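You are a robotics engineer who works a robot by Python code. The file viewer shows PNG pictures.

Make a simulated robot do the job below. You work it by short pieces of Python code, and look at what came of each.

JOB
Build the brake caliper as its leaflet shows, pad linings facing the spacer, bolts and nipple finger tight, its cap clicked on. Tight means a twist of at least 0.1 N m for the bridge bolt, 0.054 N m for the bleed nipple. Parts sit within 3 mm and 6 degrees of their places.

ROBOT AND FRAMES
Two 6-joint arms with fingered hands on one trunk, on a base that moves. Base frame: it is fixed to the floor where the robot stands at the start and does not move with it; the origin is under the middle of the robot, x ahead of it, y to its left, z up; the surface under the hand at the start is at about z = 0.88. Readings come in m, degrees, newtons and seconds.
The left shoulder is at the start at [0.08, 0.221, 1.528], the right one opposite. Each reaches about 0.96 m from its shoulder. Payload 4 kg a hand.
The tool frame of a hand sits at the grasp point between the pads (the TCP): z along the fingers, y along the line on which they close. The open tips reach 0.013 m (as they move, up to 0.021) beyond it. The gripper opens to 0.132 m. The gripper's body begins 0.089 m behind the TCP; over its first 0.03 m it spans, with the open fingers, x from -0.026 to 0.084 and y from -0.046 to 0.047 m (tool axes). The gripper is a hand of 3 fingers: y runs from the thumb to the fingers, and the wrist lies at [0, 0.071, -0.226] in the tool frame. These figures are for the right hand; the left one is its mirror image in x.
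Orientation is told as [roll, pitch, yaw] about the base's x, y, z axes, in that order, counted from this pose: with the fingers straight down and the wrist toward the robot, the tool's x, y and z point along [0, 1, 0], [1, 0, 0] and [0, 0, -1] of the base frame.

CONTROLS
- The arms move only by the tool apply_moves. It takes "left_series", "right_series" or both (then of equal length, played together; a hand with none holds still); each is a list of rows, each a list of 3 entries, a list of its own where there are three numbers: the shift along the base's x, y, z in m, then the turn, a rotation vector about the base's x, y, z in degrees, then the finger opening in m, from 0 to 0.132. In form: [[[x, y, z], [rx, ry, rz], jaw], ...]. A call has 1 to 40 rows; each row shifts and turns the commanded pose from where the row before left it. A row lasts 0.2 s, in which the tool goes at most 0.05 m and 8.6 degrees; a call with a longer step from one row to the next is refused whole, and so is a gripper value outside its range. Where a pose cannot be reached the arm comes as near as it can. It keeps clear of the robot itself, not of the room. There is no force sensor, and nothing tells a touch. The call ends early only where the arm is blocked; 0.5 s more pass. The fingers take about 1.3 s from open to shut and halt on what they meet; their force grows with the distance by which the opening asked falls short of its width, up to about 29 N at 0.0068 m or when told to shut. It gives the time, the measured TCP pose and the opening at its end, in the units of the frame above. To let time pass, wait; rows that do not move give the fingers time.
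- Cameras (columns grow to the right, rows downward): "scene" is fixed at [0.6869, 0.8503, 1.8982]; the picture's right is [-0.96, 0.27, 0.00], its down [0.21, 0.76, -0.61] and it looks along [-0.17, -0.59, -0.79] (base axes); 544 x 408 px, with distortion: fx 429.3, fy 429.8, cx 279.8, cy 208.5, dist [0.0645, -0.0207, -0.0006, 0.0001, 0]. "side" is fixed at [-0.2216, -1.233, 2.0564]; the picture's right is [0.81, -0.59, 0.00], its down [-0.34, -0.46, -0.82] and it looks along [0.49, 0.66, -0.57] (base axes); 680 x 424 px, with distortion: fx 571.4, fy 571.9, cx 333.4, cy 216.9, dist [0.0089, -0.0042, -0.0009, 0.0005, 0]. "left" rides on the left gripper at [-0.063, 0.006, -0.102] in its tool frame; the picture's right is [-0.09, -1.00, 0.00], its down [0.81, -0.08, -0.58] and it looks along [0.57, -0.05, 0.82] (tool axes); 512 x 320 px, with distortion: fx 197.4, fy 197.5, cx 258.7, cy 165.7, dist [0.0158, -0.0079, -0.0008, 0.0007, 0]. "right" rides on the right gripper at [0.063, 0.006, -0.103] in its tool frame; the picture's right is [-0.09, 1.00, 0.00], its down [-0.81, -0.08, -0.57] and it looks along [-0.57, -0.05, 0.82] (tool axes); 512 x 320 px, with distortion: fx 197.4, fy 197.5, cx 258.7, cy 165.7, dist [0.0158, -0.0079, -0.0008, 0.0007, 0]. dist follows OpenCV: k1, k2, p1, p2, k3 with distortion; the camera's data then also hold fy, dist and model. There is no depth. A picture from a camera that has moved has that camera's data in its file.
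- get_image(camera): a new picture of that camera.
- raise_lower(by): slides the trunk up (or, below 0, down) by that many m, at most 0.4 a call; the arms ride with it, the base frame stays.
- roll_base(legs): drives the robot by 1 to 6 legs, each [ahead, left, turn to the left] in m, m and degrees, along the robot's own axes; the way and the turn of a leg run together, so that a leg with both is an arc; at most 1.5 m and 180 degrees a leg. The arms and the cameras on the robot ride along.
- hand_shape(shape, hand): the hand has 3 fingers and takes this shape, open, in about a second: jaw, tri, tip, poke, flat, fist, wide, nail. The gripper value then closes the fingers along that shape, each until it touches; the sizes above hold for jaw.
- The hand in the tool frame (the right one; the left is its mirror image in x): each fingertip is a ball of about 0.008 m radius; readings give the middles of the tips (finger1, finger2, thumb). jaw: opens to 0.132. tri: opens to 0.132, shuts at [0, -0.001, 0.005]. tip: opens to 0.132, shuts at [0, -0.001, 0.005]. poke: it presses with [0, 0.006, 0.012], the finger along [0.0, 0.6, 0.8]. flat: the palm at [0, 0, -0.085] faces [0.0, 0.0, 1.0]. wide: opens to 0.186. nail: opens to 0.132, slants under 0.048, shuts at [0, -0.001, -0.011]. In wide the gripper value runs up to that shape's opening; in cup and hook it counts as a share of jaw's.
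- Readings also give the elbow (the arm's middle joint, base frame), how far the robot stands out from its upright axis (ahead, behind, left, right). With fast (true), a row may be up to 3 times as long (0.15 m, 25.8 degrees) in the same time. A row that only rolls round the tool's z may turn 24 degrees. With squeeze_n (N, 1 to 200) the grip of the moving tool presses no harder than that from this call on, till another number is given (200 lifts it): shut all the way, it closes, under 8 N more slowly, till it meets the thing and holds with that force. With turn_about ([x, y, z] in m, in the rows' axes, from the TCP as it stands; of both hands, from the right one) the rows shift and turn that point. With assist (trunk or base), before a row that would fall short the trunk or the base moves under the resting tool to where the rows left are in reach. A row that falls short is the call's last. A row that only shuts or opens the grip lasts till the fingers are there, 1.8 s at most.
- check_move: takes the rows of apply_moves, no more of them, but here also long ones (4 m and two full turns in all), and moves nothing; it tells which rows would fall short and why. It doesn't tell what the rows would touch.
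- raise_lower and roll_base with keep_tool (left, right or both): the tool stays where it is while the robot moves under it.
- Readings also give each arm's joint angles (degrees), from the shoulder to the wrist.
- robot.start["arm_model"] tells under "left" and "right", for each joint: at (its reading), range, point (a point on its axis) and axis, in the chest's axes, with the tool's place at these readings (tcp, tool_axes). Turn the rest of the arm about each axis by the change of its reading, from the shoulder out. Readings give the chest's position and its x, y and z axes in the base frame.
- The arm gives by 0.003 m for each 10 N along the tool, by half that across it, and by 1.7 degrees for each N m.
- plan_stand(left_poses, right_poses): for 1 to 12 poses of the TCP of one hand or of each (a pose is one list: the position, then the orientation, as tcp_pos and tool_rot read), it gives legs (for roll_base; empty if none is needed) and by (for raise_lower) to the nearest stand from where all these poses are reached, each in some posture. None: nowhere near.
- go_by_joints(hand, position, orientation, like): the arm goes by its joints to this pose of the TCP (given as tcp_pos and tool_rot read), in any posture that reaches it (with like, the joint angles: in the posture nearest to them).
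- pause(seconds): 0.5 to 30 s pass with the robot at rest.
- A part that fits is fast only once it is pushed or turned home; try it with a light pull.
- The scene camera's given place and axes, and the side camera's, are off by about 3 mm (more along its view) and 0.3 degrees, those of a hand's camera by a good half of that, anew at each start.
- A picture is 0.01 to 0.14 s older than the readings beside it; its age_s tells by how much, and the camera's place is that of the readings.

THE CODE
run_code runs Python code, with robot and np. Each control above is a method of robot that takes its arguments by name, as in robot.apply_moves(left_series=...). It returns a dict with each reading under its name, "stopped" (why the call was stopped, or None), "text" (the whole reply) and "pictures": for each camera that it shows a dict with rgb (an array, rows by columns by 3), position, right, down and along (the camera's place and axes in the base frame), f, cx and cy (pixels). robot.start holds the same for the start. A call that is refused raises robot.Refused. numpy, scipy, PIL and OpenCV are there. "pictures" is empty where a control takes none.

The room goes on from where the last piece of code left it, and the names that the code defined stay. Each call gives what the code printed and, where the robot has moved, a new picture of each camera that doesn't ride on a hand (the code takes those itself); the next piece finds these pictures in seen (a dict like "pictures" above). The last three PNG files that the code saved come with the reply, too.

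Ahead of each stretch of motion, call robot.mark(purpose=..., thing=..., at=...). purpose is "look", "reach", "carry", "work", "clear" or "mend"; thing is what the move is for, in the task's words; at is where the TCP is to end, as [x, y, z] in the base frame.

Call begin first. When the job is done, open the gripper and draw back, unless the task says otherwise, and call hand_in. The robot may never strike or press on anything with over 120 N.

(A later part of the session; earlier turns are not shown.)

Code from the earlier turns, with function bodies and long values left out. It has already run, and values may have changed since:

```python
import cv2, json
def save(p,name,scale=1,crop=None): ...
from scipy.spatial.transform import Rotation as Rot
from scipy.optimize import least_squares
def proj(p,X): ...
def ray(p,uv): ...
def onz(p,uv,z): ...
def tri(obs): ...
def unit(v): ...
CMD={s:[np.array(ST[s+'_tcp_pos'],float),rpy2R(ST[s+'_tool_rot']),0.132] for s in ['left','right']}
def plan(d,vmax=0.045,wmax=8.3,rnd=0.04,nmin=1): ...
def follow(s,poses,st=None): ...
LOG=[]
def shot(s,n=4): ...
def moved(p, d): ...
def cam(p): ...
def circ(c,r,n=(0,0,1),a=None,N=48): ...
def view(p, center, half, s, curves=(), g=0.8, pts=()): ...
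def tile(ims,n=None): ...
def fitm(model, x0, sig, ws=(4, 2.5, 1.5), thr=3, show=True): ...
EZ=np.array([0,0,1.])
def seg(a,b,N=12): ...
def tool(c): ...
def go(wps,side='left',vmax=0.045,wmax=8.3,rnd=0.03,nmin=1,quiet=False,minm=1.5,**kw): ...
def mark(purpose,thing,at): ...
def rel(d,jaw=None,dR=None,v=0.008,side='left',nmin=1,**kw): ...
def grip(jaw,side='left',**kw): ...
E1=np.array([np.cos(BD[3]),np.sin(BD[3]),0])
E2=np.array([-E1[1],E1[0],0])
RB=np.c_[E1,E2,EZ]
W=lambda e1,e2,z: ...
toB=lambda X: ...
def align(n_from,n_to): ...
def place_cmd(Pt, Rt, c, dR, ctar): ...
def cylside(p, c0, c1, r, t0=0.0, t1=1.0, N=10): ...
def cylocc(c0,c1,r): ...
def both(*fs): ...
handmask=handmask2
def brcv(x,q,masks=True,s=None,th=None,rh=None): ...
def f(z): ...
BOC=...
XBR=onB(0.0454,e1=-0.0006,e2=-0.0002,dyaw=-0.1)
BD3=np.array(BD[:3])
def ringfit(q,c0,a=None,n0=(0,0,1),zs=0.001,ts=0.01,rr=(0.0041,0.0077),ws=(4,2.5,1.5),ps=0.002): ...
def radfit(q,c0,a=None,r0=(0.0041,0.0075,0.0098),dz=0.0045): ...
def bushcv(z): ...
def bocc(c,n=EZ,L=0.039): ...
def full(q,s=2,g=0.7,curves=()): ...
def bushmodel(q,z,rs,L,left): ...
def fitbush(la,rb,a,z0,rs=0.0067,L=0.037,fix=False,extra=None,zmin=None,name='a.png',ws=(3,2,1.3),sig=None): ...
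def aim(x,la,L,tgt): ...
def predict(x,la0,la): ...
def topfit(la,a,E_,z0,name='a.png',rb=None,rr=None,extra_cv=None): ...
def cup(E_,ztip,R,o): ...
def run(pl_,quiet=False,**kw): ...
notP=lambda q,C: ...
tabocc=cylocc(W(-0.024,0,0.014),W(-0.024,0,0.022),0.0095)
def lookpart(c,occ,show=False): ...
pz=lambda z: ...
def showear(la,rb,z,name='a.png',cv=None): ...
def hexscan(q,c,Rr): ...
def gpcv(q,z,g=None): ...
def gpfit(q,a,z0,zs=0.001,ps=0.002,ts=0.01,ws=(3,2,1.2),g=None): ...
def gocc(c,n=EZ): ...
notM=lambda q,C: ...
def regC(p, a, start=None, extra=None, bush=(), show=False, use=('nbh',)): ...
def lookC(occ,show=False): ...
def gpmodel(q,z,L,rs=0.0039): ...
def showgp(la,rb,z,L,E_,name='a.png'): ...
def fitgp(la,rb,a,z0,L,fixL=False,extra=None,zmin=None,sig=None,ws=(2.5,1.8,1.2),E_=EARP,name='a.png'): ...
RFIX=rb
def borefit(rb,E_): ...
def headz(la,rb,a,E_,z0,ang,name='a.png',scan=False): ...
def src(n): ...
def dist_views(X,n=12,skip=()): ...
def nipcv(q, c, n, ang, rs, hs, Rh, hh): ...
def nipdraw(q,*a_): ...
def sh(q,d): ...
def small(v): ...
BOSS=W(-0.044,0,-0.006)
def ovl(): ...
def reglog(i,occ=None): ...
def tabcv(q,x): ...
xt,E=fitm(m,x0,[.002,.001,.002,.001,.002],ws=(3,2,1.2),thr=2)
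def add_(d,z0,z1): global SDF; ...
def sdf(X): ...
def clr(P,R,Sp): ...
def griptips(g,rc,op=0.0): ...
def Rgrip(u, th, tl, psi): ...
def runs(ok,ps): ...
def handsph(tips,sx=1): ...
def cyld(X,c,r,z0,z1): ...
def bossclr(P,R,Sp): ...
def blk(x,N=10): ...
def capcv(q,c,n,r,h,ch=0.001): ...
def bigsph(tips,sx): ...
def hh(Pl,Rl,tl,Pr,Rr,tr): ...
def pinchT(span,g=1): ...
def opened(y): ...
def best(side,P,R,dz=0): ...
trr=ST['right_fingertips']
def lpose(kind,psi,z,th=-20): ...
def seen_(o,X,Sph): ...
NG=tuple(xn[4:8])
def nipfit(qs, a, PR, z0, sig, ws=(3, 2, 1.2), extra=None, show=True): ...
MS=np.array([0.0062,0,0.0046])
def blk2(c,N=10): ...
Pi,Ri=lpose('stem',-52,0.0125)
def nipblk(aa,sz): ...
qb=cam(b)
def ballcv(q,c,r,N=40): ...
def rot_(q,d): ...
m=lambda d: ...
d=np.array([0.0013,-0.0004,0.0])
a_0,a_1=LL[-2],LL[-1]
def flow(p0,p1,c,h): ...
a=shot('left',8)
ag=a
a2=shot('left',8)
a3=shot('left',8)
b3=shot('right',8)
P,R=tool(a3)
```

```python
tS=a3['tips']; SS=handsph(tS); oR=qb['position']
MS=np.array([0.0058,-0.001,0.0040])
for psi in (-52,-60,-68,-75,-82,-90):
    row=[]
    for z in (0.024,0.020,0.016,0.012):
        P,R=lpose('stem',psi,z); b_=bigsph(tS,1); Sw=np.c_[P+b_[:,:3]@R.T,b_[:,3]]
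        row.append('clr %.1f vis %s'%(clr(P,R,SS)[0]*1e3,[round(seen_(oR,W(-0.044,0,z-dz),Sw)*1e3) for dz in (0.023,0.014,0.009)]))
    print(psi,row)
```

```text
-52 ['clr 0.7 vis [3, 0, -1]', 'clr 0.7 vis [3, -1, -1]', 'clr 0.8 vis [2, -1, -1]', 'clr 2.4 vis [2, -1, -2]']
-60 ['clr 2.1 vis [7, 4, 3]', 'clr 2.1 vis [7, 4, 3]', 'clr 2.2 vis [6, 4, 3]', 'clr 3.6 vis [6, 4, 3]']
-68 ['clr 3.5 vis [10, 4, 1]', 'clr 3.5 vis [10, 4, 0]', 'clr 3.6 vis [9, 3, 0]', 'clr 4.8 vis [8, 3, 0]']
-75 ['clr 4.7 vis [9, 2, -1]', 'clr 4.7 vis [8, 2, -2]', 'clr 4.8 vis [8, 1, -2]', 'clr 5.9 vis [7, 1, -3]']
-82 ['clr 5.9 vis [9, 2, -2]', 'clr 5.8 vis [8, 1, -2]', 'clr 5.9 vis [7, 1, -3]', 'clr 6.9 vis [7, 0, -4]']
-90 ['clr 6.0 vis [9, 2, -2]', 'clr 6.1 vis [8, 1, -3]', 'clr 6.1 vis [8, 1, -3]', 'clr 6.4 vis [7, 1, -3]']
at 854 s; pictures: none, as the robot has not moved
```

```python
o=np.array([0.0008,-0.0018,-0.0008])
Ph,Rh=lpose('stem',-66,0.0235); Ph=Ph-E1*0.003+o
P,R,j=CMD['left']
wl=[(P+[-0.002,-0.01,0.022],R,0.0,0.02),(Ph-E1*0.016+E2*0.07+[0,0,0.014],Rh,0.0,0.04),(Ph-E1*0.008+E2*0.012+[0,0,0.006],Rh,0.0,0.03),(Ph,Rh,0.0,0.008)]
pp=plan({'left':wl},rnd=0.015); print(len(pp['left']),follow('left',pp['left'])[0])
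for l in pp['left']: print(np.round(toB(l[0]+l[1]@MS)*1e3),'clr %.0f'%(clr(l[0],l[1],SS)[0]*1e3),'hands %.0f'%(hh(l[0],l[1],tS,CMD['right'][0],CMD['right'][1],trr)*1e3))
assert follow('left',pp['left'])[0]>3
run(pp)
a,b=shot('left',8),shot('right',8); P,R=tool(a); c_p=P+R@MS+[0,0,0.0045]
nocc=lambda c:both(cylocc(c,c-[0,0,0.028],0.0065))
ex=both(BOC,nocc(c_p),tabocc)
rb=regC(b,a,extra=ex,show=True); la=regC(a,a,extra=ex,show=True); print(np.round(rb['corr']*1e3,1),np.round(la['corr']*1e3,1))
save(tile([view(q,W(-0.03,0,0.012),(90,80),5,[q['feat']],g=0.75) for q in (la,rb)]),'a.png')
```

```text
13 9.292283550476057
[  0. 283.   7.] clr 22 hands 288
[ -2. 275.  20.] clr 35 hands 289
[-12. 242.  25.] clr 40 hands 256
[-23. 206.  28.] clr 42 hands 219
[-33. 169.  30.] clr 45 hands 183
[-44. 132.  32.] clr 47 hands 148
[-55.  96.  35.] clr 39 hands 114
[-61.  61.  36.] clr 38 hands 84
[-58.  32.  32.] clr 23 hands 62
[-54.  13.  29.] clr 12 hands 50
[-51.   5.  26.] clr 9 hands 46
[-48.   0.  24.] clr 7 hands 45
[-46.  -2.  23.] clr 6 hands 44
left pos [ 0.5357 -0.0715  0.9563] rot [17.7, 10.2, -103.8] err mm [0.4 0.5 2.1] deg [ 0.1 -0.1 -0.2] open 0.0 q [-51.4, 16.8, 0.0, 70.2, -50.3, -104.4, -52.7] t 857.5
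n 27 median px 0.05 sd [0.0009 0.0017 0.0022 0.0039 0.0035 0.0036]
n 50 median px 0.14 sd [0.0008 0.0006 0.0018 0.0038 0.0039 0.0036]
[-0.2  0.7 -1.4 -0.1  0.  -0.4] [-1.2 -0.5  1.7  0.6 -0.1  0. ]
at 858 s; pictures: scene, side, a.png
```

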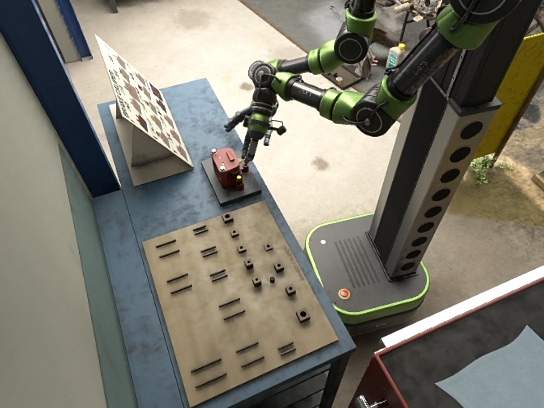

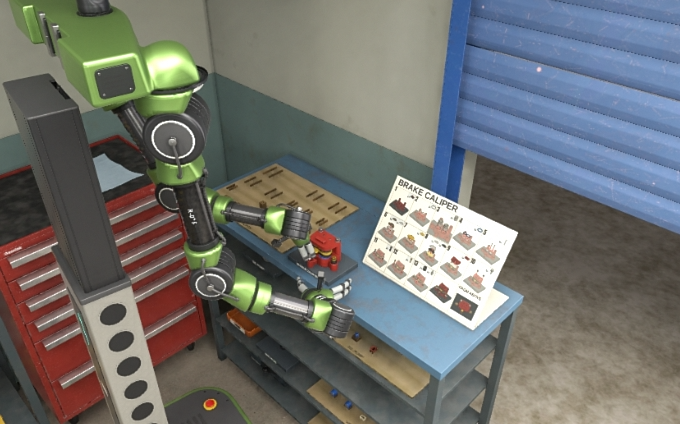

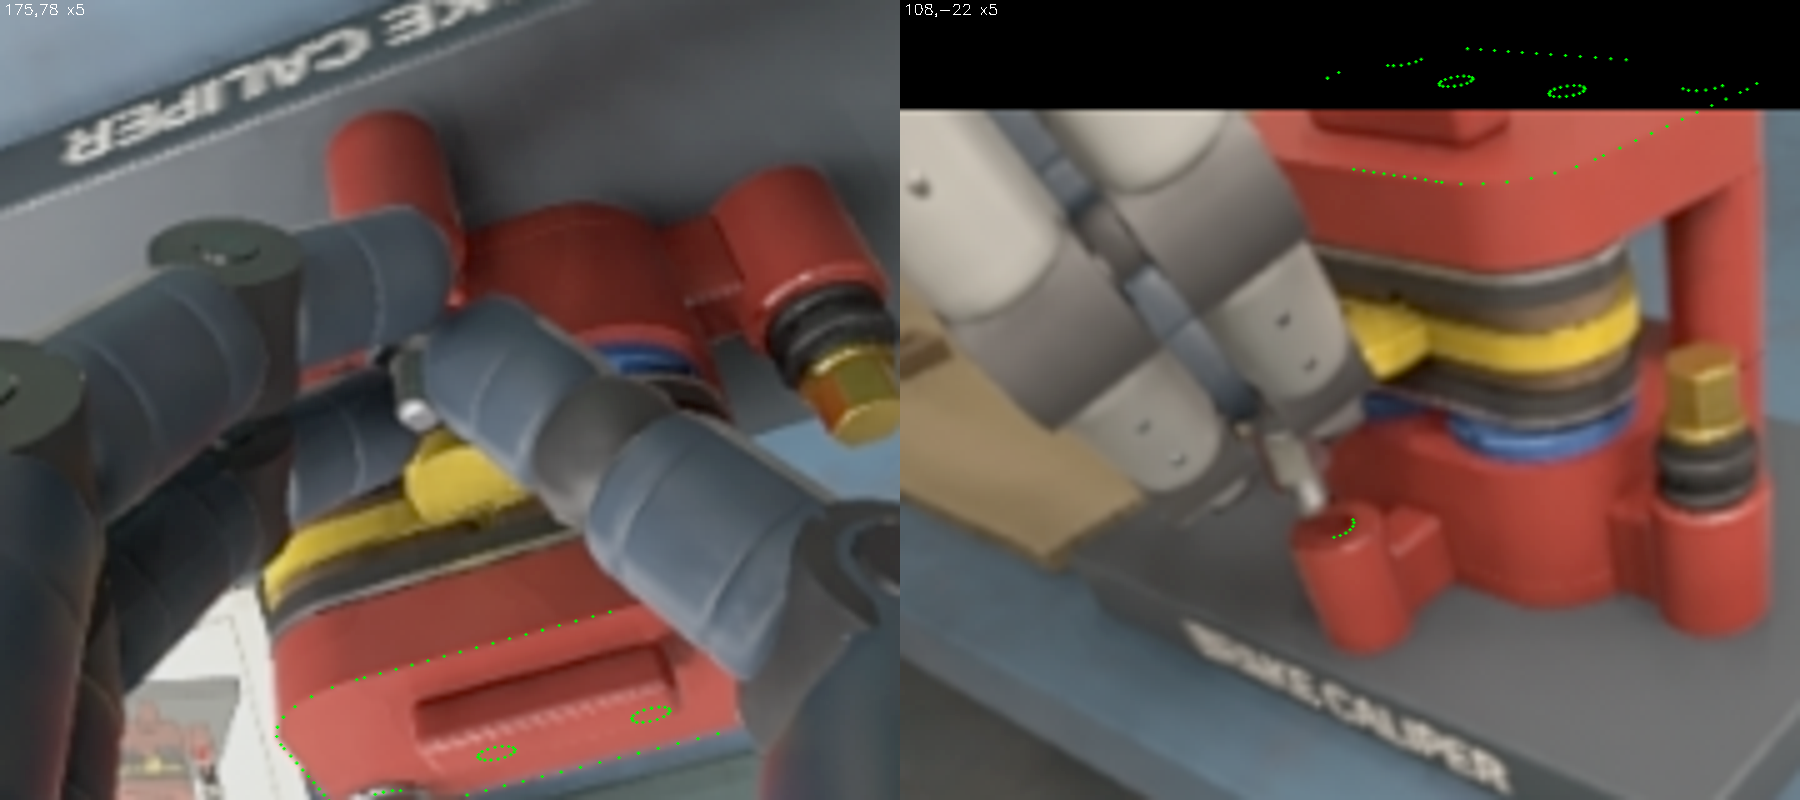

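```python
ZP=-0.0316
def frontcv(q,g):
    # g: boss radius, ear radius, plate edge (e1), plate z, hole radius, boss top
    o=[]; pos=q['position']
    for (e1,e2),r,z1 in (((-0.044,0),g[0],g[5]),((-0.002,0.062),g[1],-0.004),((-0.002,-0.062),g[1],-0.004)):
        c0_,c1_=W(e1,e2,g[3]),W(e1,e2,z1); v=pos-c0_; v[2]=0; v=unit(v)
        for C in cylside(q,c0_,c1_,r,0.1,0.85,8):
            d=(C[0]-c0_); inner=(d@E1>0.004) if e2==0 else (d@E2*np.sign(e2)<-0.004)
            o.append((C,False,np.full(8,not inner)))
        C=circ(c0_,r,N=36); d=C-c0_; o.append((C,True,(d@v>0.25*r)&((d@E1<0.003) if e2==0 else (d@E2*np.sign(e2)>-0.005))))
    C=circ(W(-0.044,0,g[5]),g[4],N=20); o.append((C,True,np.ones(20,bool)))
    o.append((seg(W(g[2],-0.07,g[3]),W(g[2],0.07,g[3]),24),False,np.ones(24,bool)))
    c=W(xt[0],xt[1],xt[2]); v=pos-c; v[2]=0; v=unit(v)
    C=circ(c-[0,0,xt[4]],xt[3],N=30); d=C-c; o.append((C,True,(d@E1<0)&(d@v>0.002)))
    return o
def bodyocc(q,C):
    # hidden behind the body, the stack or the boss
    d=q['position']-C; d/=np.linalg.norm(d,axis=1)[:,None]; ok=np.ones(len(C),bool)
    for s in np.arange(0.006,0.12,0.003):
        X=(C+d*s-BD3)@RB; ok&=(sdf(X)>-0.0005)|(X[:,2]<-0.029); ok&=cyld(X,[-0.044,0],0.009,-0.032,-0.006)>-0.0015
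    return ok
r_old=regC(LOG[629],LOG[628],start=RFIX,extra=both(BOC,tabocc)); print(LOG[629]['side'],np.round(r_old['corr']*1e3,1))
print(toB(onz(r_old,np.array([[400/1.875,262/1.875],[583/1.875,345/1.875]]),0.898)))
g0=[0.009,0.012,-0.066,ZP,0.004,-0.006]
save(tile([view(q,W(-0.03,0,-0.005),(90,70),5,[np.vstack([C[k&bodyocc(q,C)] for C,cl,k in frontcv(q,g0)])],g=0.75) for q in (r_old,rb)]),'a.png')
```

```text
right [ 0.5  0.5 -0.4  0.9  0.1 -0.6]
[[-0.0602  0.0312 -0.0316]
 [-0.0587 -0.0939 -0.0316]]
at 858 s; pictures: a.png
```

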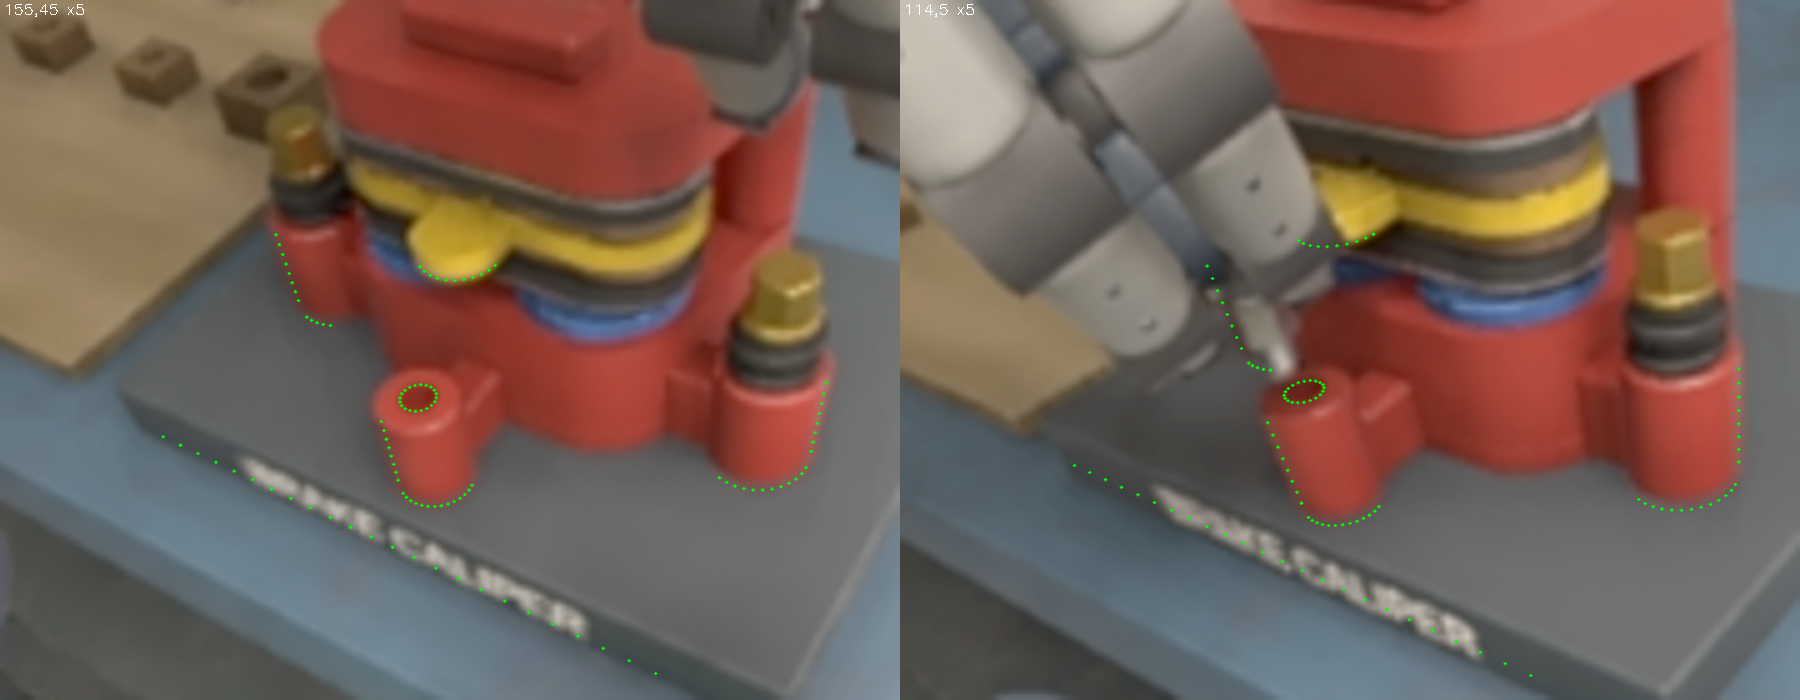

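```python
g0=np.array([0.0094,0.0124,-0.060,-0.0305,0.004,-0.006])
def fmask(q,aa,PR,occ,g):
    return [k&bodyocc(q,C)&handmask(q,C,aa,grow=0.002,PR=PR)&(occ(q,C) if occ else True) for C,cl,k in frontcv(q,g)]
def brmask(q,aa,PR):
    Cs,Ms=brcv(XBR,q); return Cs[:1],[k&handmask(q,C,aa,grow=0.002,PR=PR)&BOC(q,C) for C,k in zip(Cs[:1],Ms[:1])]
PRl=tool(la); qs=[r_old,cam(b),cam(a)]
KK=[fmask(r_old,LOG[628],tool(LOG[628]),None,g0),fmask(qs[1],a,PRl,nocc(c_p),g0),fmask(qs[2],a,PRl,nocc(c_p),g0)]
BM=[brmask(r_old,LOG[628],tool(LOG[628])),brmask(qs[1],a,PRl),brmask(qs[2],a,PRl)]
def m(x):
    o=[]; g=np.r_[x[:4],g0[4:]]
    for i,q in enumerate(qs):
        q2=moved(q,x[4+6*i:10+6*i])
        o+=[(q2,C,'any',cl,k) for (C,cl,_),k in zip(frontcv(q2,g),KK[i])]+[(q2,C,'any',True,k) for C,k in zip(*BM[i])]
    return o
x,E=fitm(m,np.r_[g0[:4],np.zeros(18)],[.0005,.0005,.002,.001]+[.0003]*3+[.001]*3+[.0015]*3+[.003]*3+[.0012]*3+[.002]*3,ws=(4,2.5,1.5,1.2),thr=2); print(np.round(x*1e3,1))
GF=np.r_[x[:4],g0[4:]]; RF2=moved(qs[1],x[10:16]); la=moved(qs[2],x[16:22]); M=m(x); n_=len(M)//3
save(tile([view(M[i*n_][0],W(-0.03,0,0.005),(90,80),5,[np.vstack([k[1][k[4]] for k in M[i*n_:(i+1)*n_]])],g=0.75) for i in (1,2)]),'a.png')
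print('cmd-vis',np.round((CMD['left'][0]-tool(la)[0])*1e3,1))
```

```text
n 336 median px 0.10 sd [0.0002 0.0002 0.0003 0.0003 0.0004 0.0004 0.0004 0.0016 0.0017 0.0017 0.0011 0.0013 0.0008 0.0059 0.0047 0.0037 0.0006 0.0008 0.0004 0.0045 0.0035 0.0031]
[  9.5  12.3 -62.9 -29.2  -0.    0.    0.    0.2  -0.2   0.1  -0.1   0.5  -1.5  -0.8   0.1  -0.8  -0.6  -0.6   0.2   2.7   0.1   1.1]
cmd-vis [ 0.8 -1.6 -1.4]
at 858 s; pictures: a.png
```

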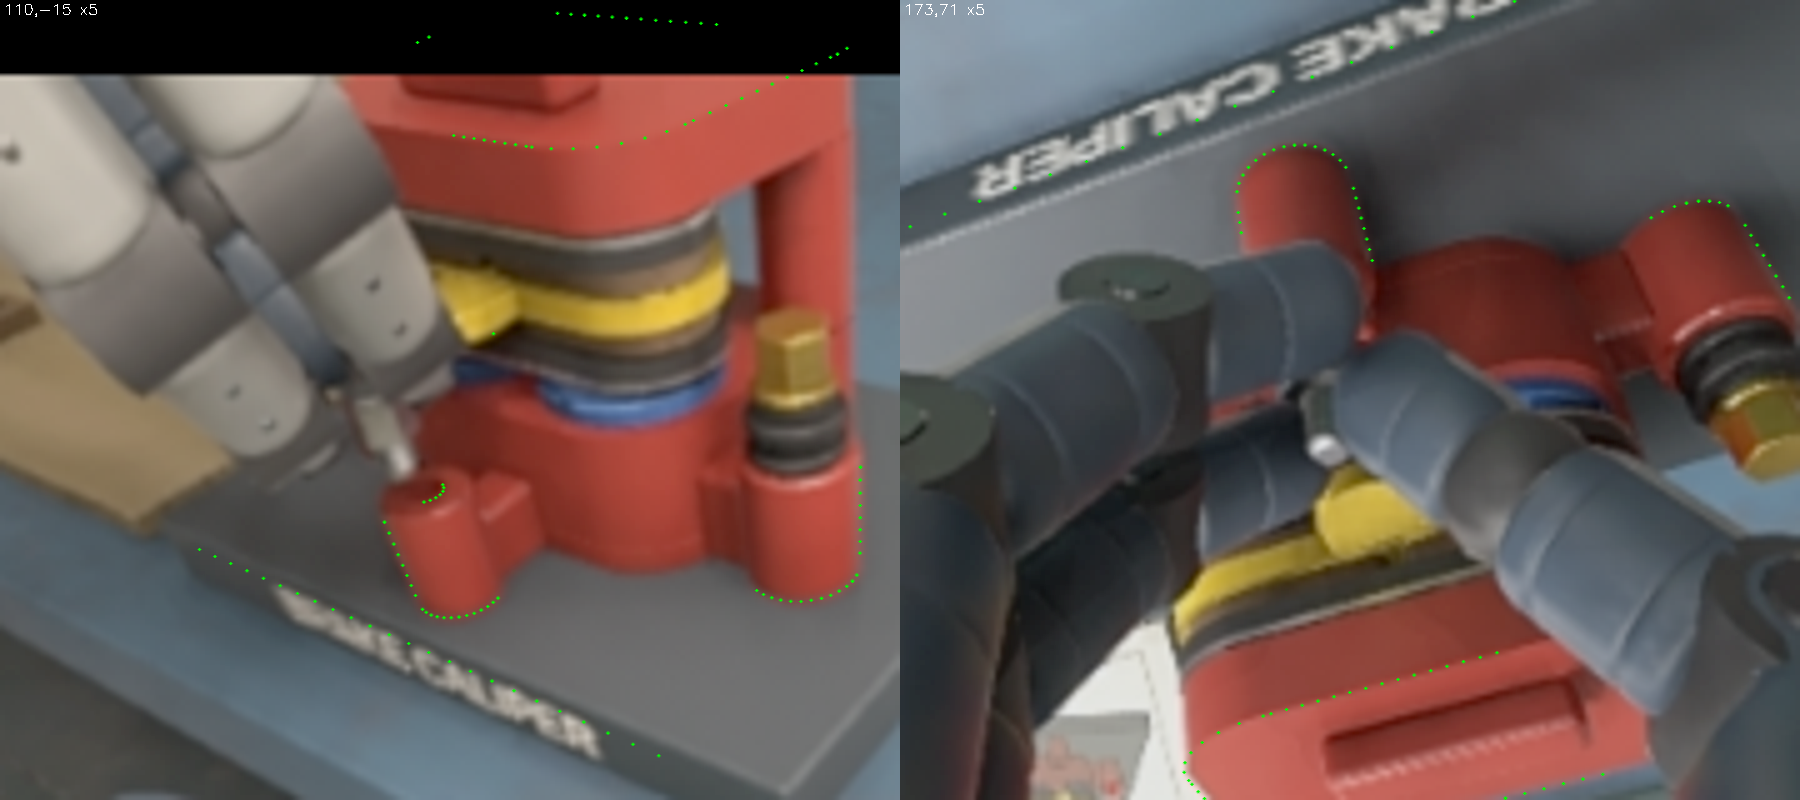

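```python
def regF(p,aa,PR=None,start=None,occ=None,sig=(.0012,.002),show=False):
    c=cam(p) if start is None else dict(start,rgb=p['rgb'],f32=p['f32']); PR=PR or tool(aa)
    K=fmask(c,aa,PR,occ,GF); K[10]=K[10]&False; Bm=brmask(c,aa,PR)
    def m(x):
        q=moved(c,x); return [(q,C,'any',cl,k) for (C,cl,_),k in zip(frontcv(q,GF),K)]+[(q,C,'any',True,k) for C,k in zip(*Bm)]
    x,E=fitm(m,np.zeros(6),[sig[0]]*3+[sig[1]]*3,ws=(4,2.5,1.5,1.2),thr=2,show=show); q=moved(c,x); q['feat']=np.vstack([k[1][k[4]] for k in m(x)]); q['corr']=x; return q
def lookN(c_p,show=False):
    a,b=shot('left',8),shot('right',8); occ=nocc(c_p); la=regF(a,a,occ=occ,show=show)
    return a,la,regF(b,a,PR=tool(la),start=RF2,occ=occ,sig=(.0005,.001),show=show)
def thrcv(q,c,n,rt,L):
    n=unit(n); h1=c-n*(NG[1]+NG[3]); e=c-n*L; v=q['position']-e; v=unit(v-n*(v@n)); o=[]
    for C in cylside(q,h1,e,rt,0.3,0.9,8): o.append((C,False,np.ones(8,bool)))
    C=circ(e,rt-0.0003,n,N=20); o.append((C,True,(C-e)@v>0.3*rt)); return o
def nipall(q,z): return nipcv(q,z[:3],[z[3],z[4],1],z[5],*NG)+thrcv(q,z[:3],[z[3],z[4],1],z[6],z[7])
def nipshow(la,rb,z,K=None,name='a.png',dz=0.014):
    ims=[]
    for i,(q,h,s_) in enumerate(((la,(36,40),12),(rb,(22,24),20))):
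        cs=nipall(q,z); ks=K[i] if K else [k for _,_,k in cs]
        ims.append(view(q,z[:3]-[0,0,dz],h,s_,[np.vstack([C[k] for (C,_,_),k in zip(cs,ks)]),circ(BOSS,0.004,N=20)],g=0.75))
    save(tile(ims),name)
la=regF(a,a,occ=nocc(c_p),show=True); rb=regF(b,a,PR=tool(la),start=RF2,occ=nocc(c_p),show=True); RF2=rb
P,R=tool(la); top=tri([(la,(175+415/5-0.5,78+413/5-0.5))]*1+[(dict(la,position=la['position']+np.array(la['right'])*1e-9),(175+415/5-0.5,78+413/5-0.5))]) if False else None
c_p=P+R@MS+[0,0,0.0045]; print(np.round(toB(c_p)*1e3,1))
z0=np.r_[c_p,0,0,-2+9,0.0035,0.0276]
nipshow(la,rb,z0)
```

```text
n 84 median px 0.10 sd [0.0006 0.0008 0.0003 0.0045 0.0034 0.0033]
n 72 median px 0.11 sd [0.0008 0.0008 0.0005 0.0037 0.0034 0.0029]
[-47.1  -0.2  28.6]
at 858 s; pictures: a.png
```

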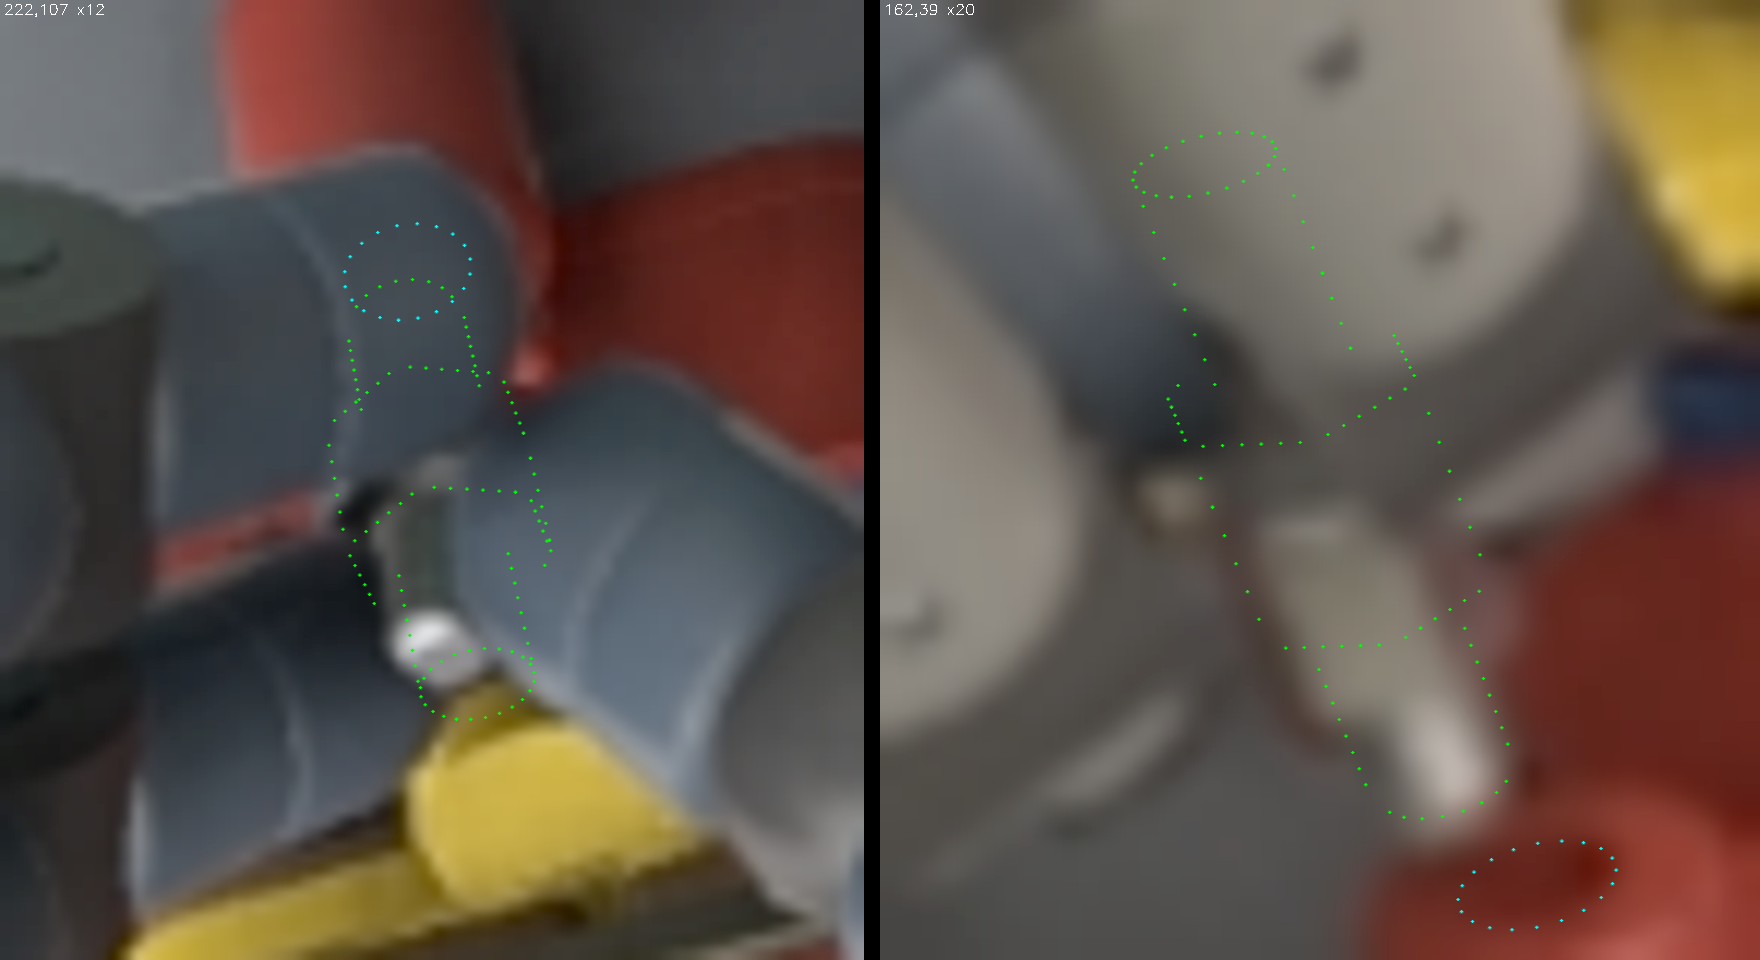

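```python
def nipfit2(la,rb,a,z0,sig,ws=(2.5,1.8,1.2),zmin=None,name='a.png',gl=-0.0003,gr=0.001):
    PR=tool(la); K=[]
    for q in (la,rb):
        K.append([k&handmask(q,C,a,grow=gl if q is la else gr,PR=PR)&((C[:,2]>zmin) if zmin else True) for C,cl,k in nipall(q,z0)])
    m=lambda z:[(q,C,'any',cl,k) for q,ks in zip((la,rb),K) for (C,cl,_),k in zip(nipall(q,z),ks)]
    z,E=fitm(m,z0,sig,ws=ws,thr=1.5); n=unit([z[3],z[4],1])
    print('top',np.round(toB(z[:3])*1e3,1),'tilt',np.round(np.degrees(RB.T@n)[:2],1),'end',np.round(toB(z[:3]-n*z[7])*1e3,1),'hex',round(z[5]%60,1),'rt,L',np.round(z[6:]*1e3,2),'in tool',np.round(PR[1].T@(z[:3]-PR[0])*1e3,1),'cmd-vis',np.round((CMD['left'][0]-PR[0])*1e3,1))
    nipshow(la,rb,z,K,name); return z
v=ray(la,np.array([[222+440/12-.5,107+648/12-.5]]))[0]; o_=la['position']
for zt_ in (0.024,0.0255,0.027): print(zt_,np.round(toB(o_+v*(0.9296+zt_-o_[2])/v[2])*1e3,1))
z0=np.r_[o_+v*(0.9296+0.0255-o_[2])/v[2],0,0,0,0.0033,0.0255]
xN=nipfit2(la,rb,a,z0,[.001,.001,.001,.06,.06,15,.0003,.001])
```

```text
0.024 [-45.2  -2.2  24. ]
0.0255 [-47.1  -1.9  25.5]
0.027 [-49.   -1.5  27. ]
n 77 median px 0.16 sd [0.0004 0.0003 0.0003 0.0243 0.0401 4.6695 0.0002 0.0006]
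top [-47.4  -1.2  25.9] tilt [-0.9 -0. ] end [-47.   -1.2   0.7] hex 19.4 rt,L [ 1.68 25.16] in tool [ 6.5 -0.3  2.2] cmd-vis [ 0.9 -1.6 -1.4]
at 858 s; pictures: a.png
```

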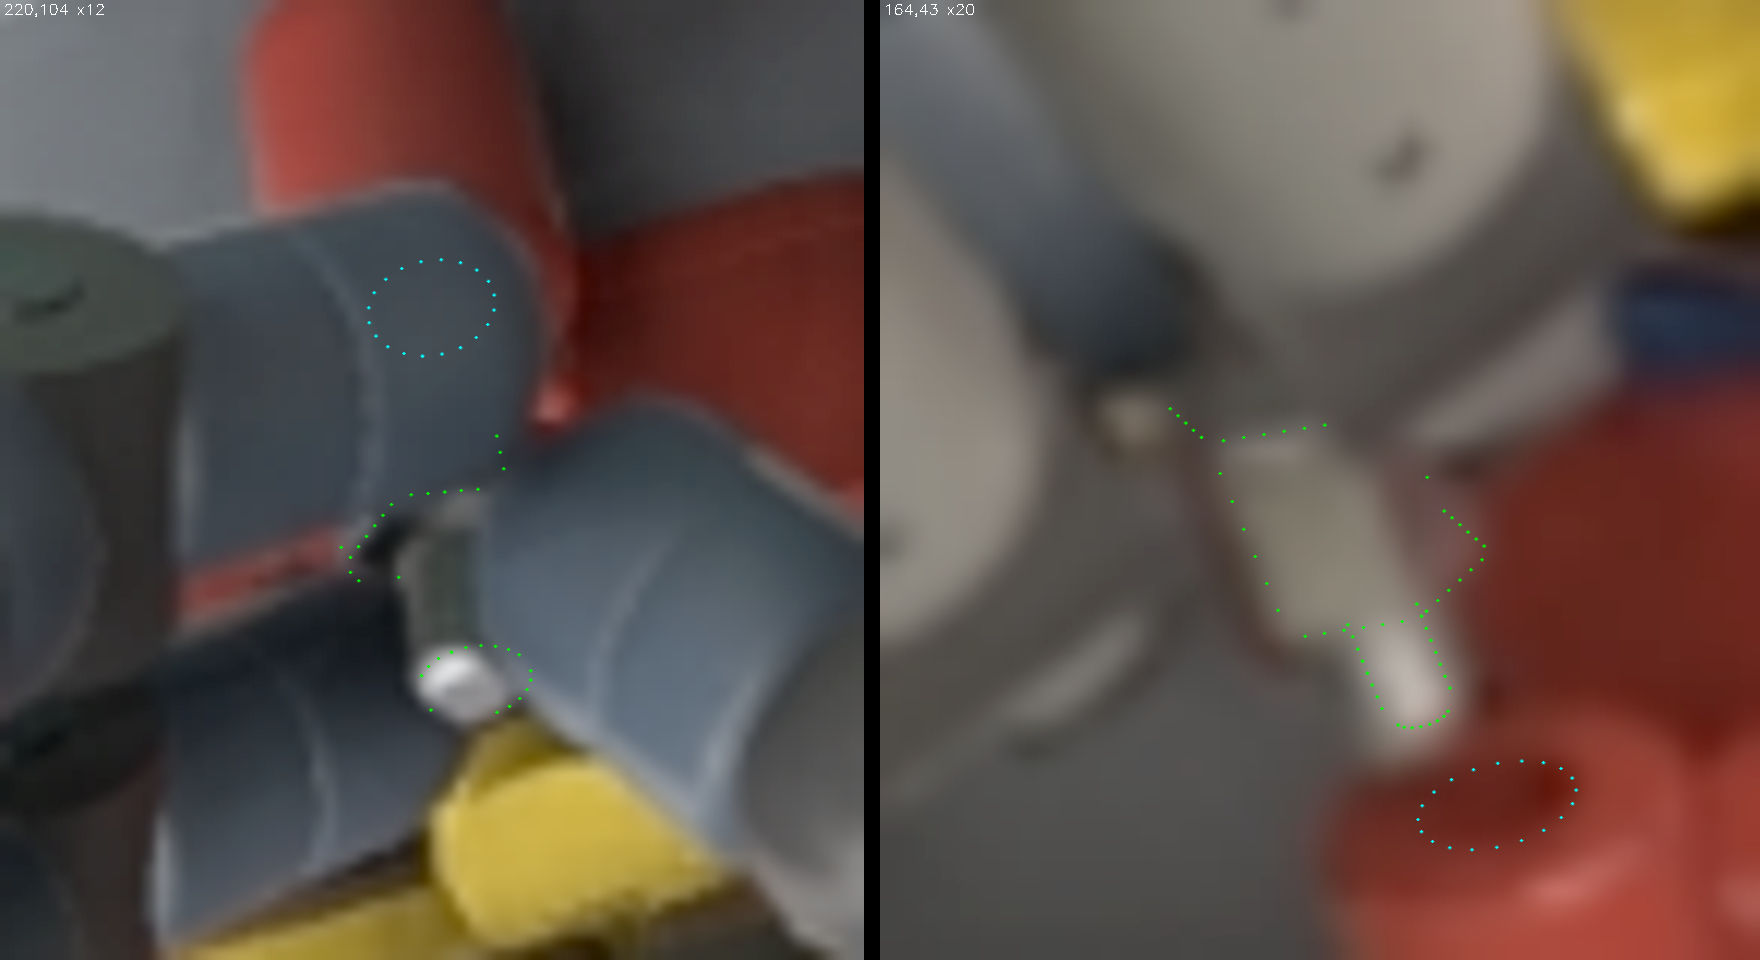

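```python
b16=shot('right',24); rb=dict(rb,rgb=b16['rgb'],f32=b16['f32'])
def enh(q,x0,y0,w,h,s,kind):
    I=q['f32'][y0:y0+h,x0:x0+w]
    if kind=='rg': V=(I[...,0]-I[...,1])/(I.sum(2)+1)
    elif kind=='g': V=np.log(I[...,1]+5)
    else: V=np.log(I.mean(2)+5)
    lo,hi=np.percentile(V,[1,99]); V=cv2.resize(((V-lo)/(hi-lo)*255).astype(np.float32),None,fx=s,fy=s,interpolation=cv2.INTER_CUBIC)
    return np.repeat(np.clip(V,0,255).astype(np.uint8)[...,None],3,2)
save(tile([enh(rb,174,58,30,34,21,k) for k in('rg','g')]+[view(rb,(189,75),(15,17),21,[],g=0.6)]),'a.png')
```

```text
at 858 s; pictures: a.png
```

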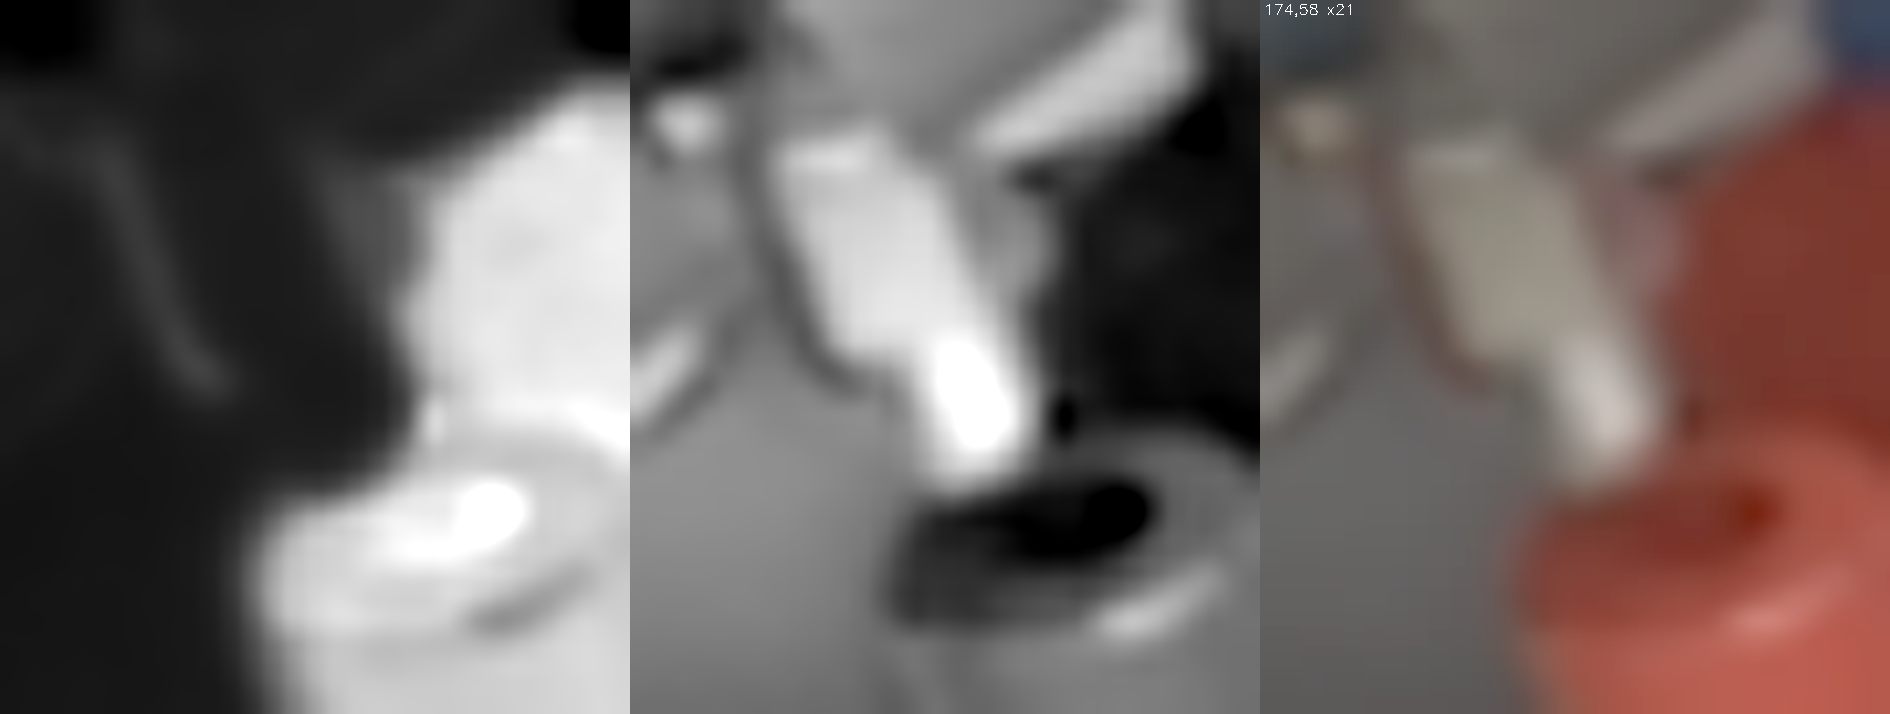

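```python
uL=np.array([259.0,160.2]); uH=np.array([188.4,73.1]); uE=np.array([190.2,78.7]); uHt=proj(la,(xN[:3]-unit([xN[3],xN[4],1])*NG[1])[None])[0]
def f(z):
    n=unit([z[3],z[4],1]); c=z[:3]*1e-3
    return np.r_[(proj(la,c[None])[0]-uL)/0.3,(proj(la,(c-n*NG[1])[None])[0]-uHt)/0.5,(proj(rb,(c-n*(NG[1]+NG[3]))[None])[0]-uH)/0.4,(proj(rb,(c-n*z[5]*1e-3)[None])[0]-uE)/0.5,z[3]/0.06,z[4]/0.06,(z[5]-26)/1.0]
s=least_squares(f,np.r_[xN[:3]*1e3,0,0,26]); z=s.x; n=unit([z[3],z[4],1]); print(np.round(s.fun,1))
print('top',np.round(toB(z[:3]*1e-3)*1e3,1),'tilt',np.round(np.degrees(RB.T@n)[:2],1),'end',np.round(toB((z[:3]-n*z[5])*1e-3)*1e3,1),'L',z[5],np.sqrt(np.diag(np.linalg.inv(s.jac.T@s.jac))))
xN=np.r_[z[:3]*1e-3,z[3],z[4],15,0.0034,z[5]*1e-3]; nipshow(la,rb,xN)
```

```text
[-0.   0.1 -0.3 -1.4  0.1 -1.7  0.5  0.6  1.2 -0.1 -1.5]
top [-45.7  -1.5  24.4] tilt [ 4. -1.] end [-47.4  -1.1  -0. ] L 24.502199523590573 [0.642  0.1898 0.4418 0.0284 0.034  0.5075]
at 858 s; pictures: a.png
```

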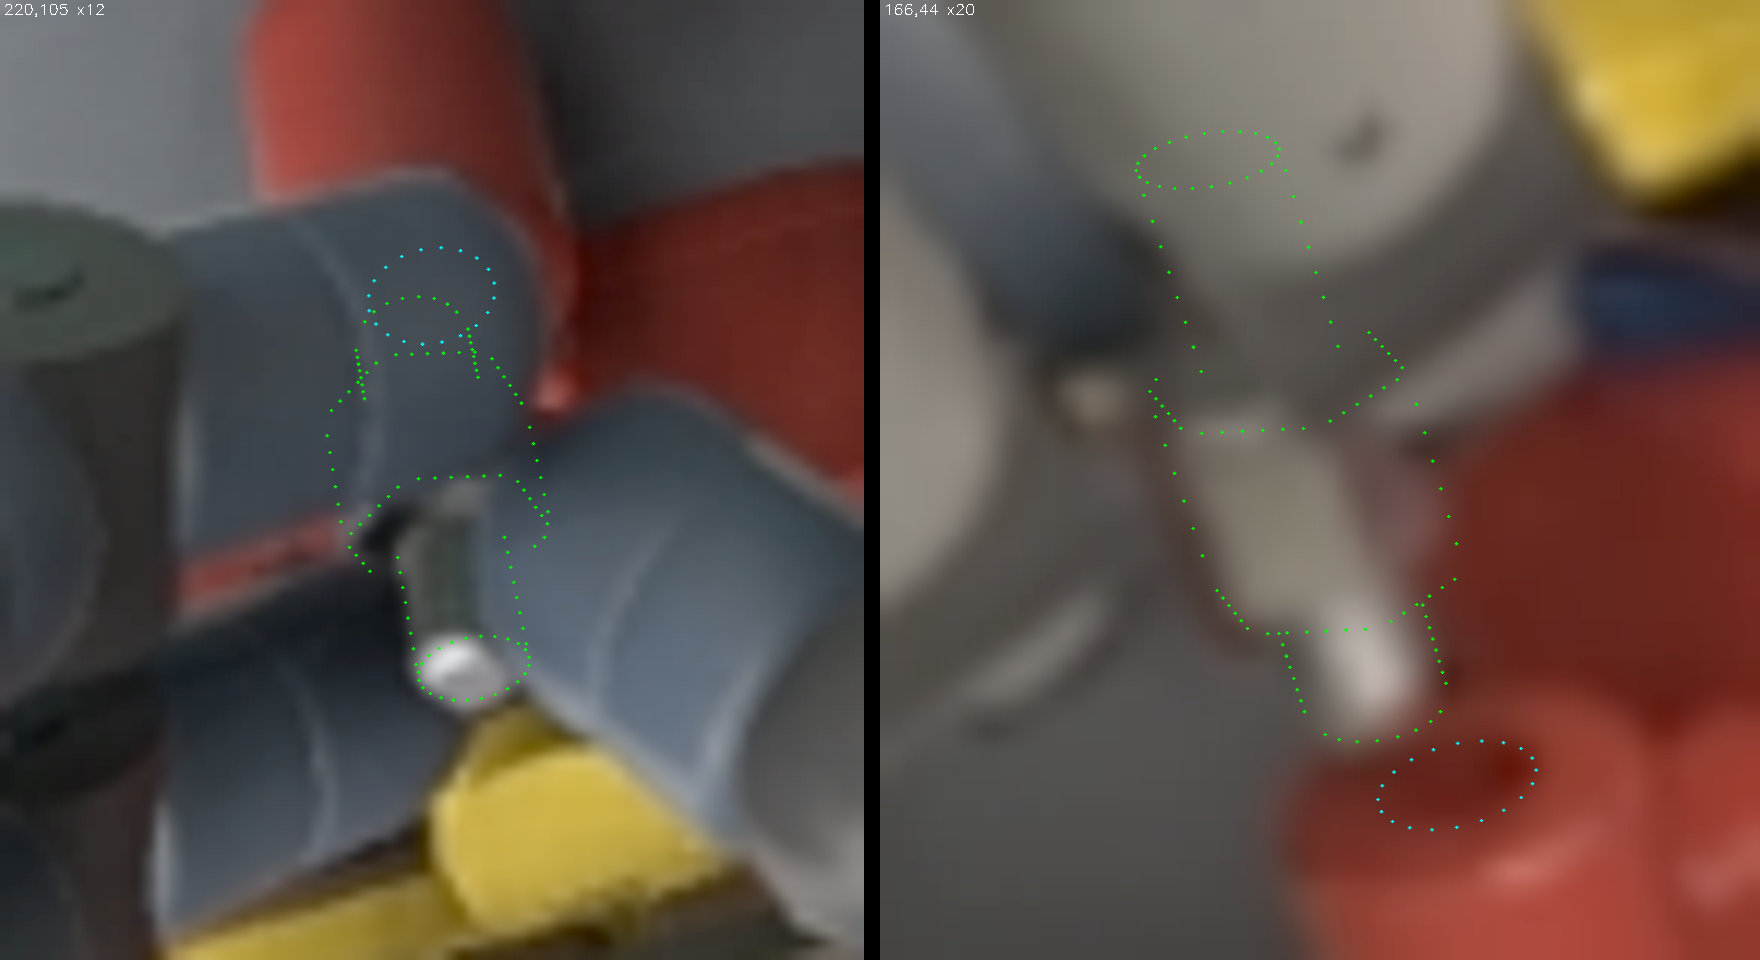

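```python
n=unit([xN[3],xN[4],1]); e0=xN[:3]-n*xN[7]; Pt,Rt=tool(la)
half=Rot.from_rotvec(0.5*Rot.from_matrix(align(n,EZ)).as_rotvec()).as_matrix()
Pc,Rc=place_cmd(Pt,Rt,e0,half,W(-0.044,0,-0.0038)); print(np.round((Pc-CMD['left'][0])*1e3,1))
la0,xN0=la,xN.copy()
go([(Pc,Rc,0.0,0.004)])
a,la,rb=lookN(xN0[:3]+(Pc-la0['cmd'][0]),show=True)
xp=np.r_[predict(xN0,la0,la),xN0[5:]]; n=unit([xp[3],xp[4],1])
print('pred top',np.round(toB(xp[:3])*1e3,1),'end',np.round(toB(xp[:3]-n*xp[7])*1e3,1),a['tips'],'cmd-vis',np.round((CMD['left'][0]-tool(la)[0])*1e3,1))
nipshow(la,rb,xp)
```

```text
[ 2.3  1.7 -4.1]
left pos [ 0.5383 -0.0689  0.951 ] rot [19.5, 10.6, -103.5] err mm [0.7 1.4 0.9] deg [ 0.2  0.1 -0.2] open 0.0 q [-51.6, 16.4, 0.0, 69.6, -51.3, -103.1, -50.6] t 858.8
n 83 median px 0.10 sd [0.0006 0.0005 0.0004 0.0031 0.0036 0.003 ]
n 71 median px 0.11 sd [0.0004 0.0005 0.0004 0.0019 0.0018 0.0018]
pred top [-43.   -0.3  20.4] end [-43.8  -0.   -4.1] [[-0.0121, 0.0051, 0.0055], [0.0117, 0.0069, 0.0065], [0.0, -0.0093, 0.0038]] cmd-vis [ 0.7 -1.5 -1.1]
at 859 s; pictures: scene, side, a.png
```

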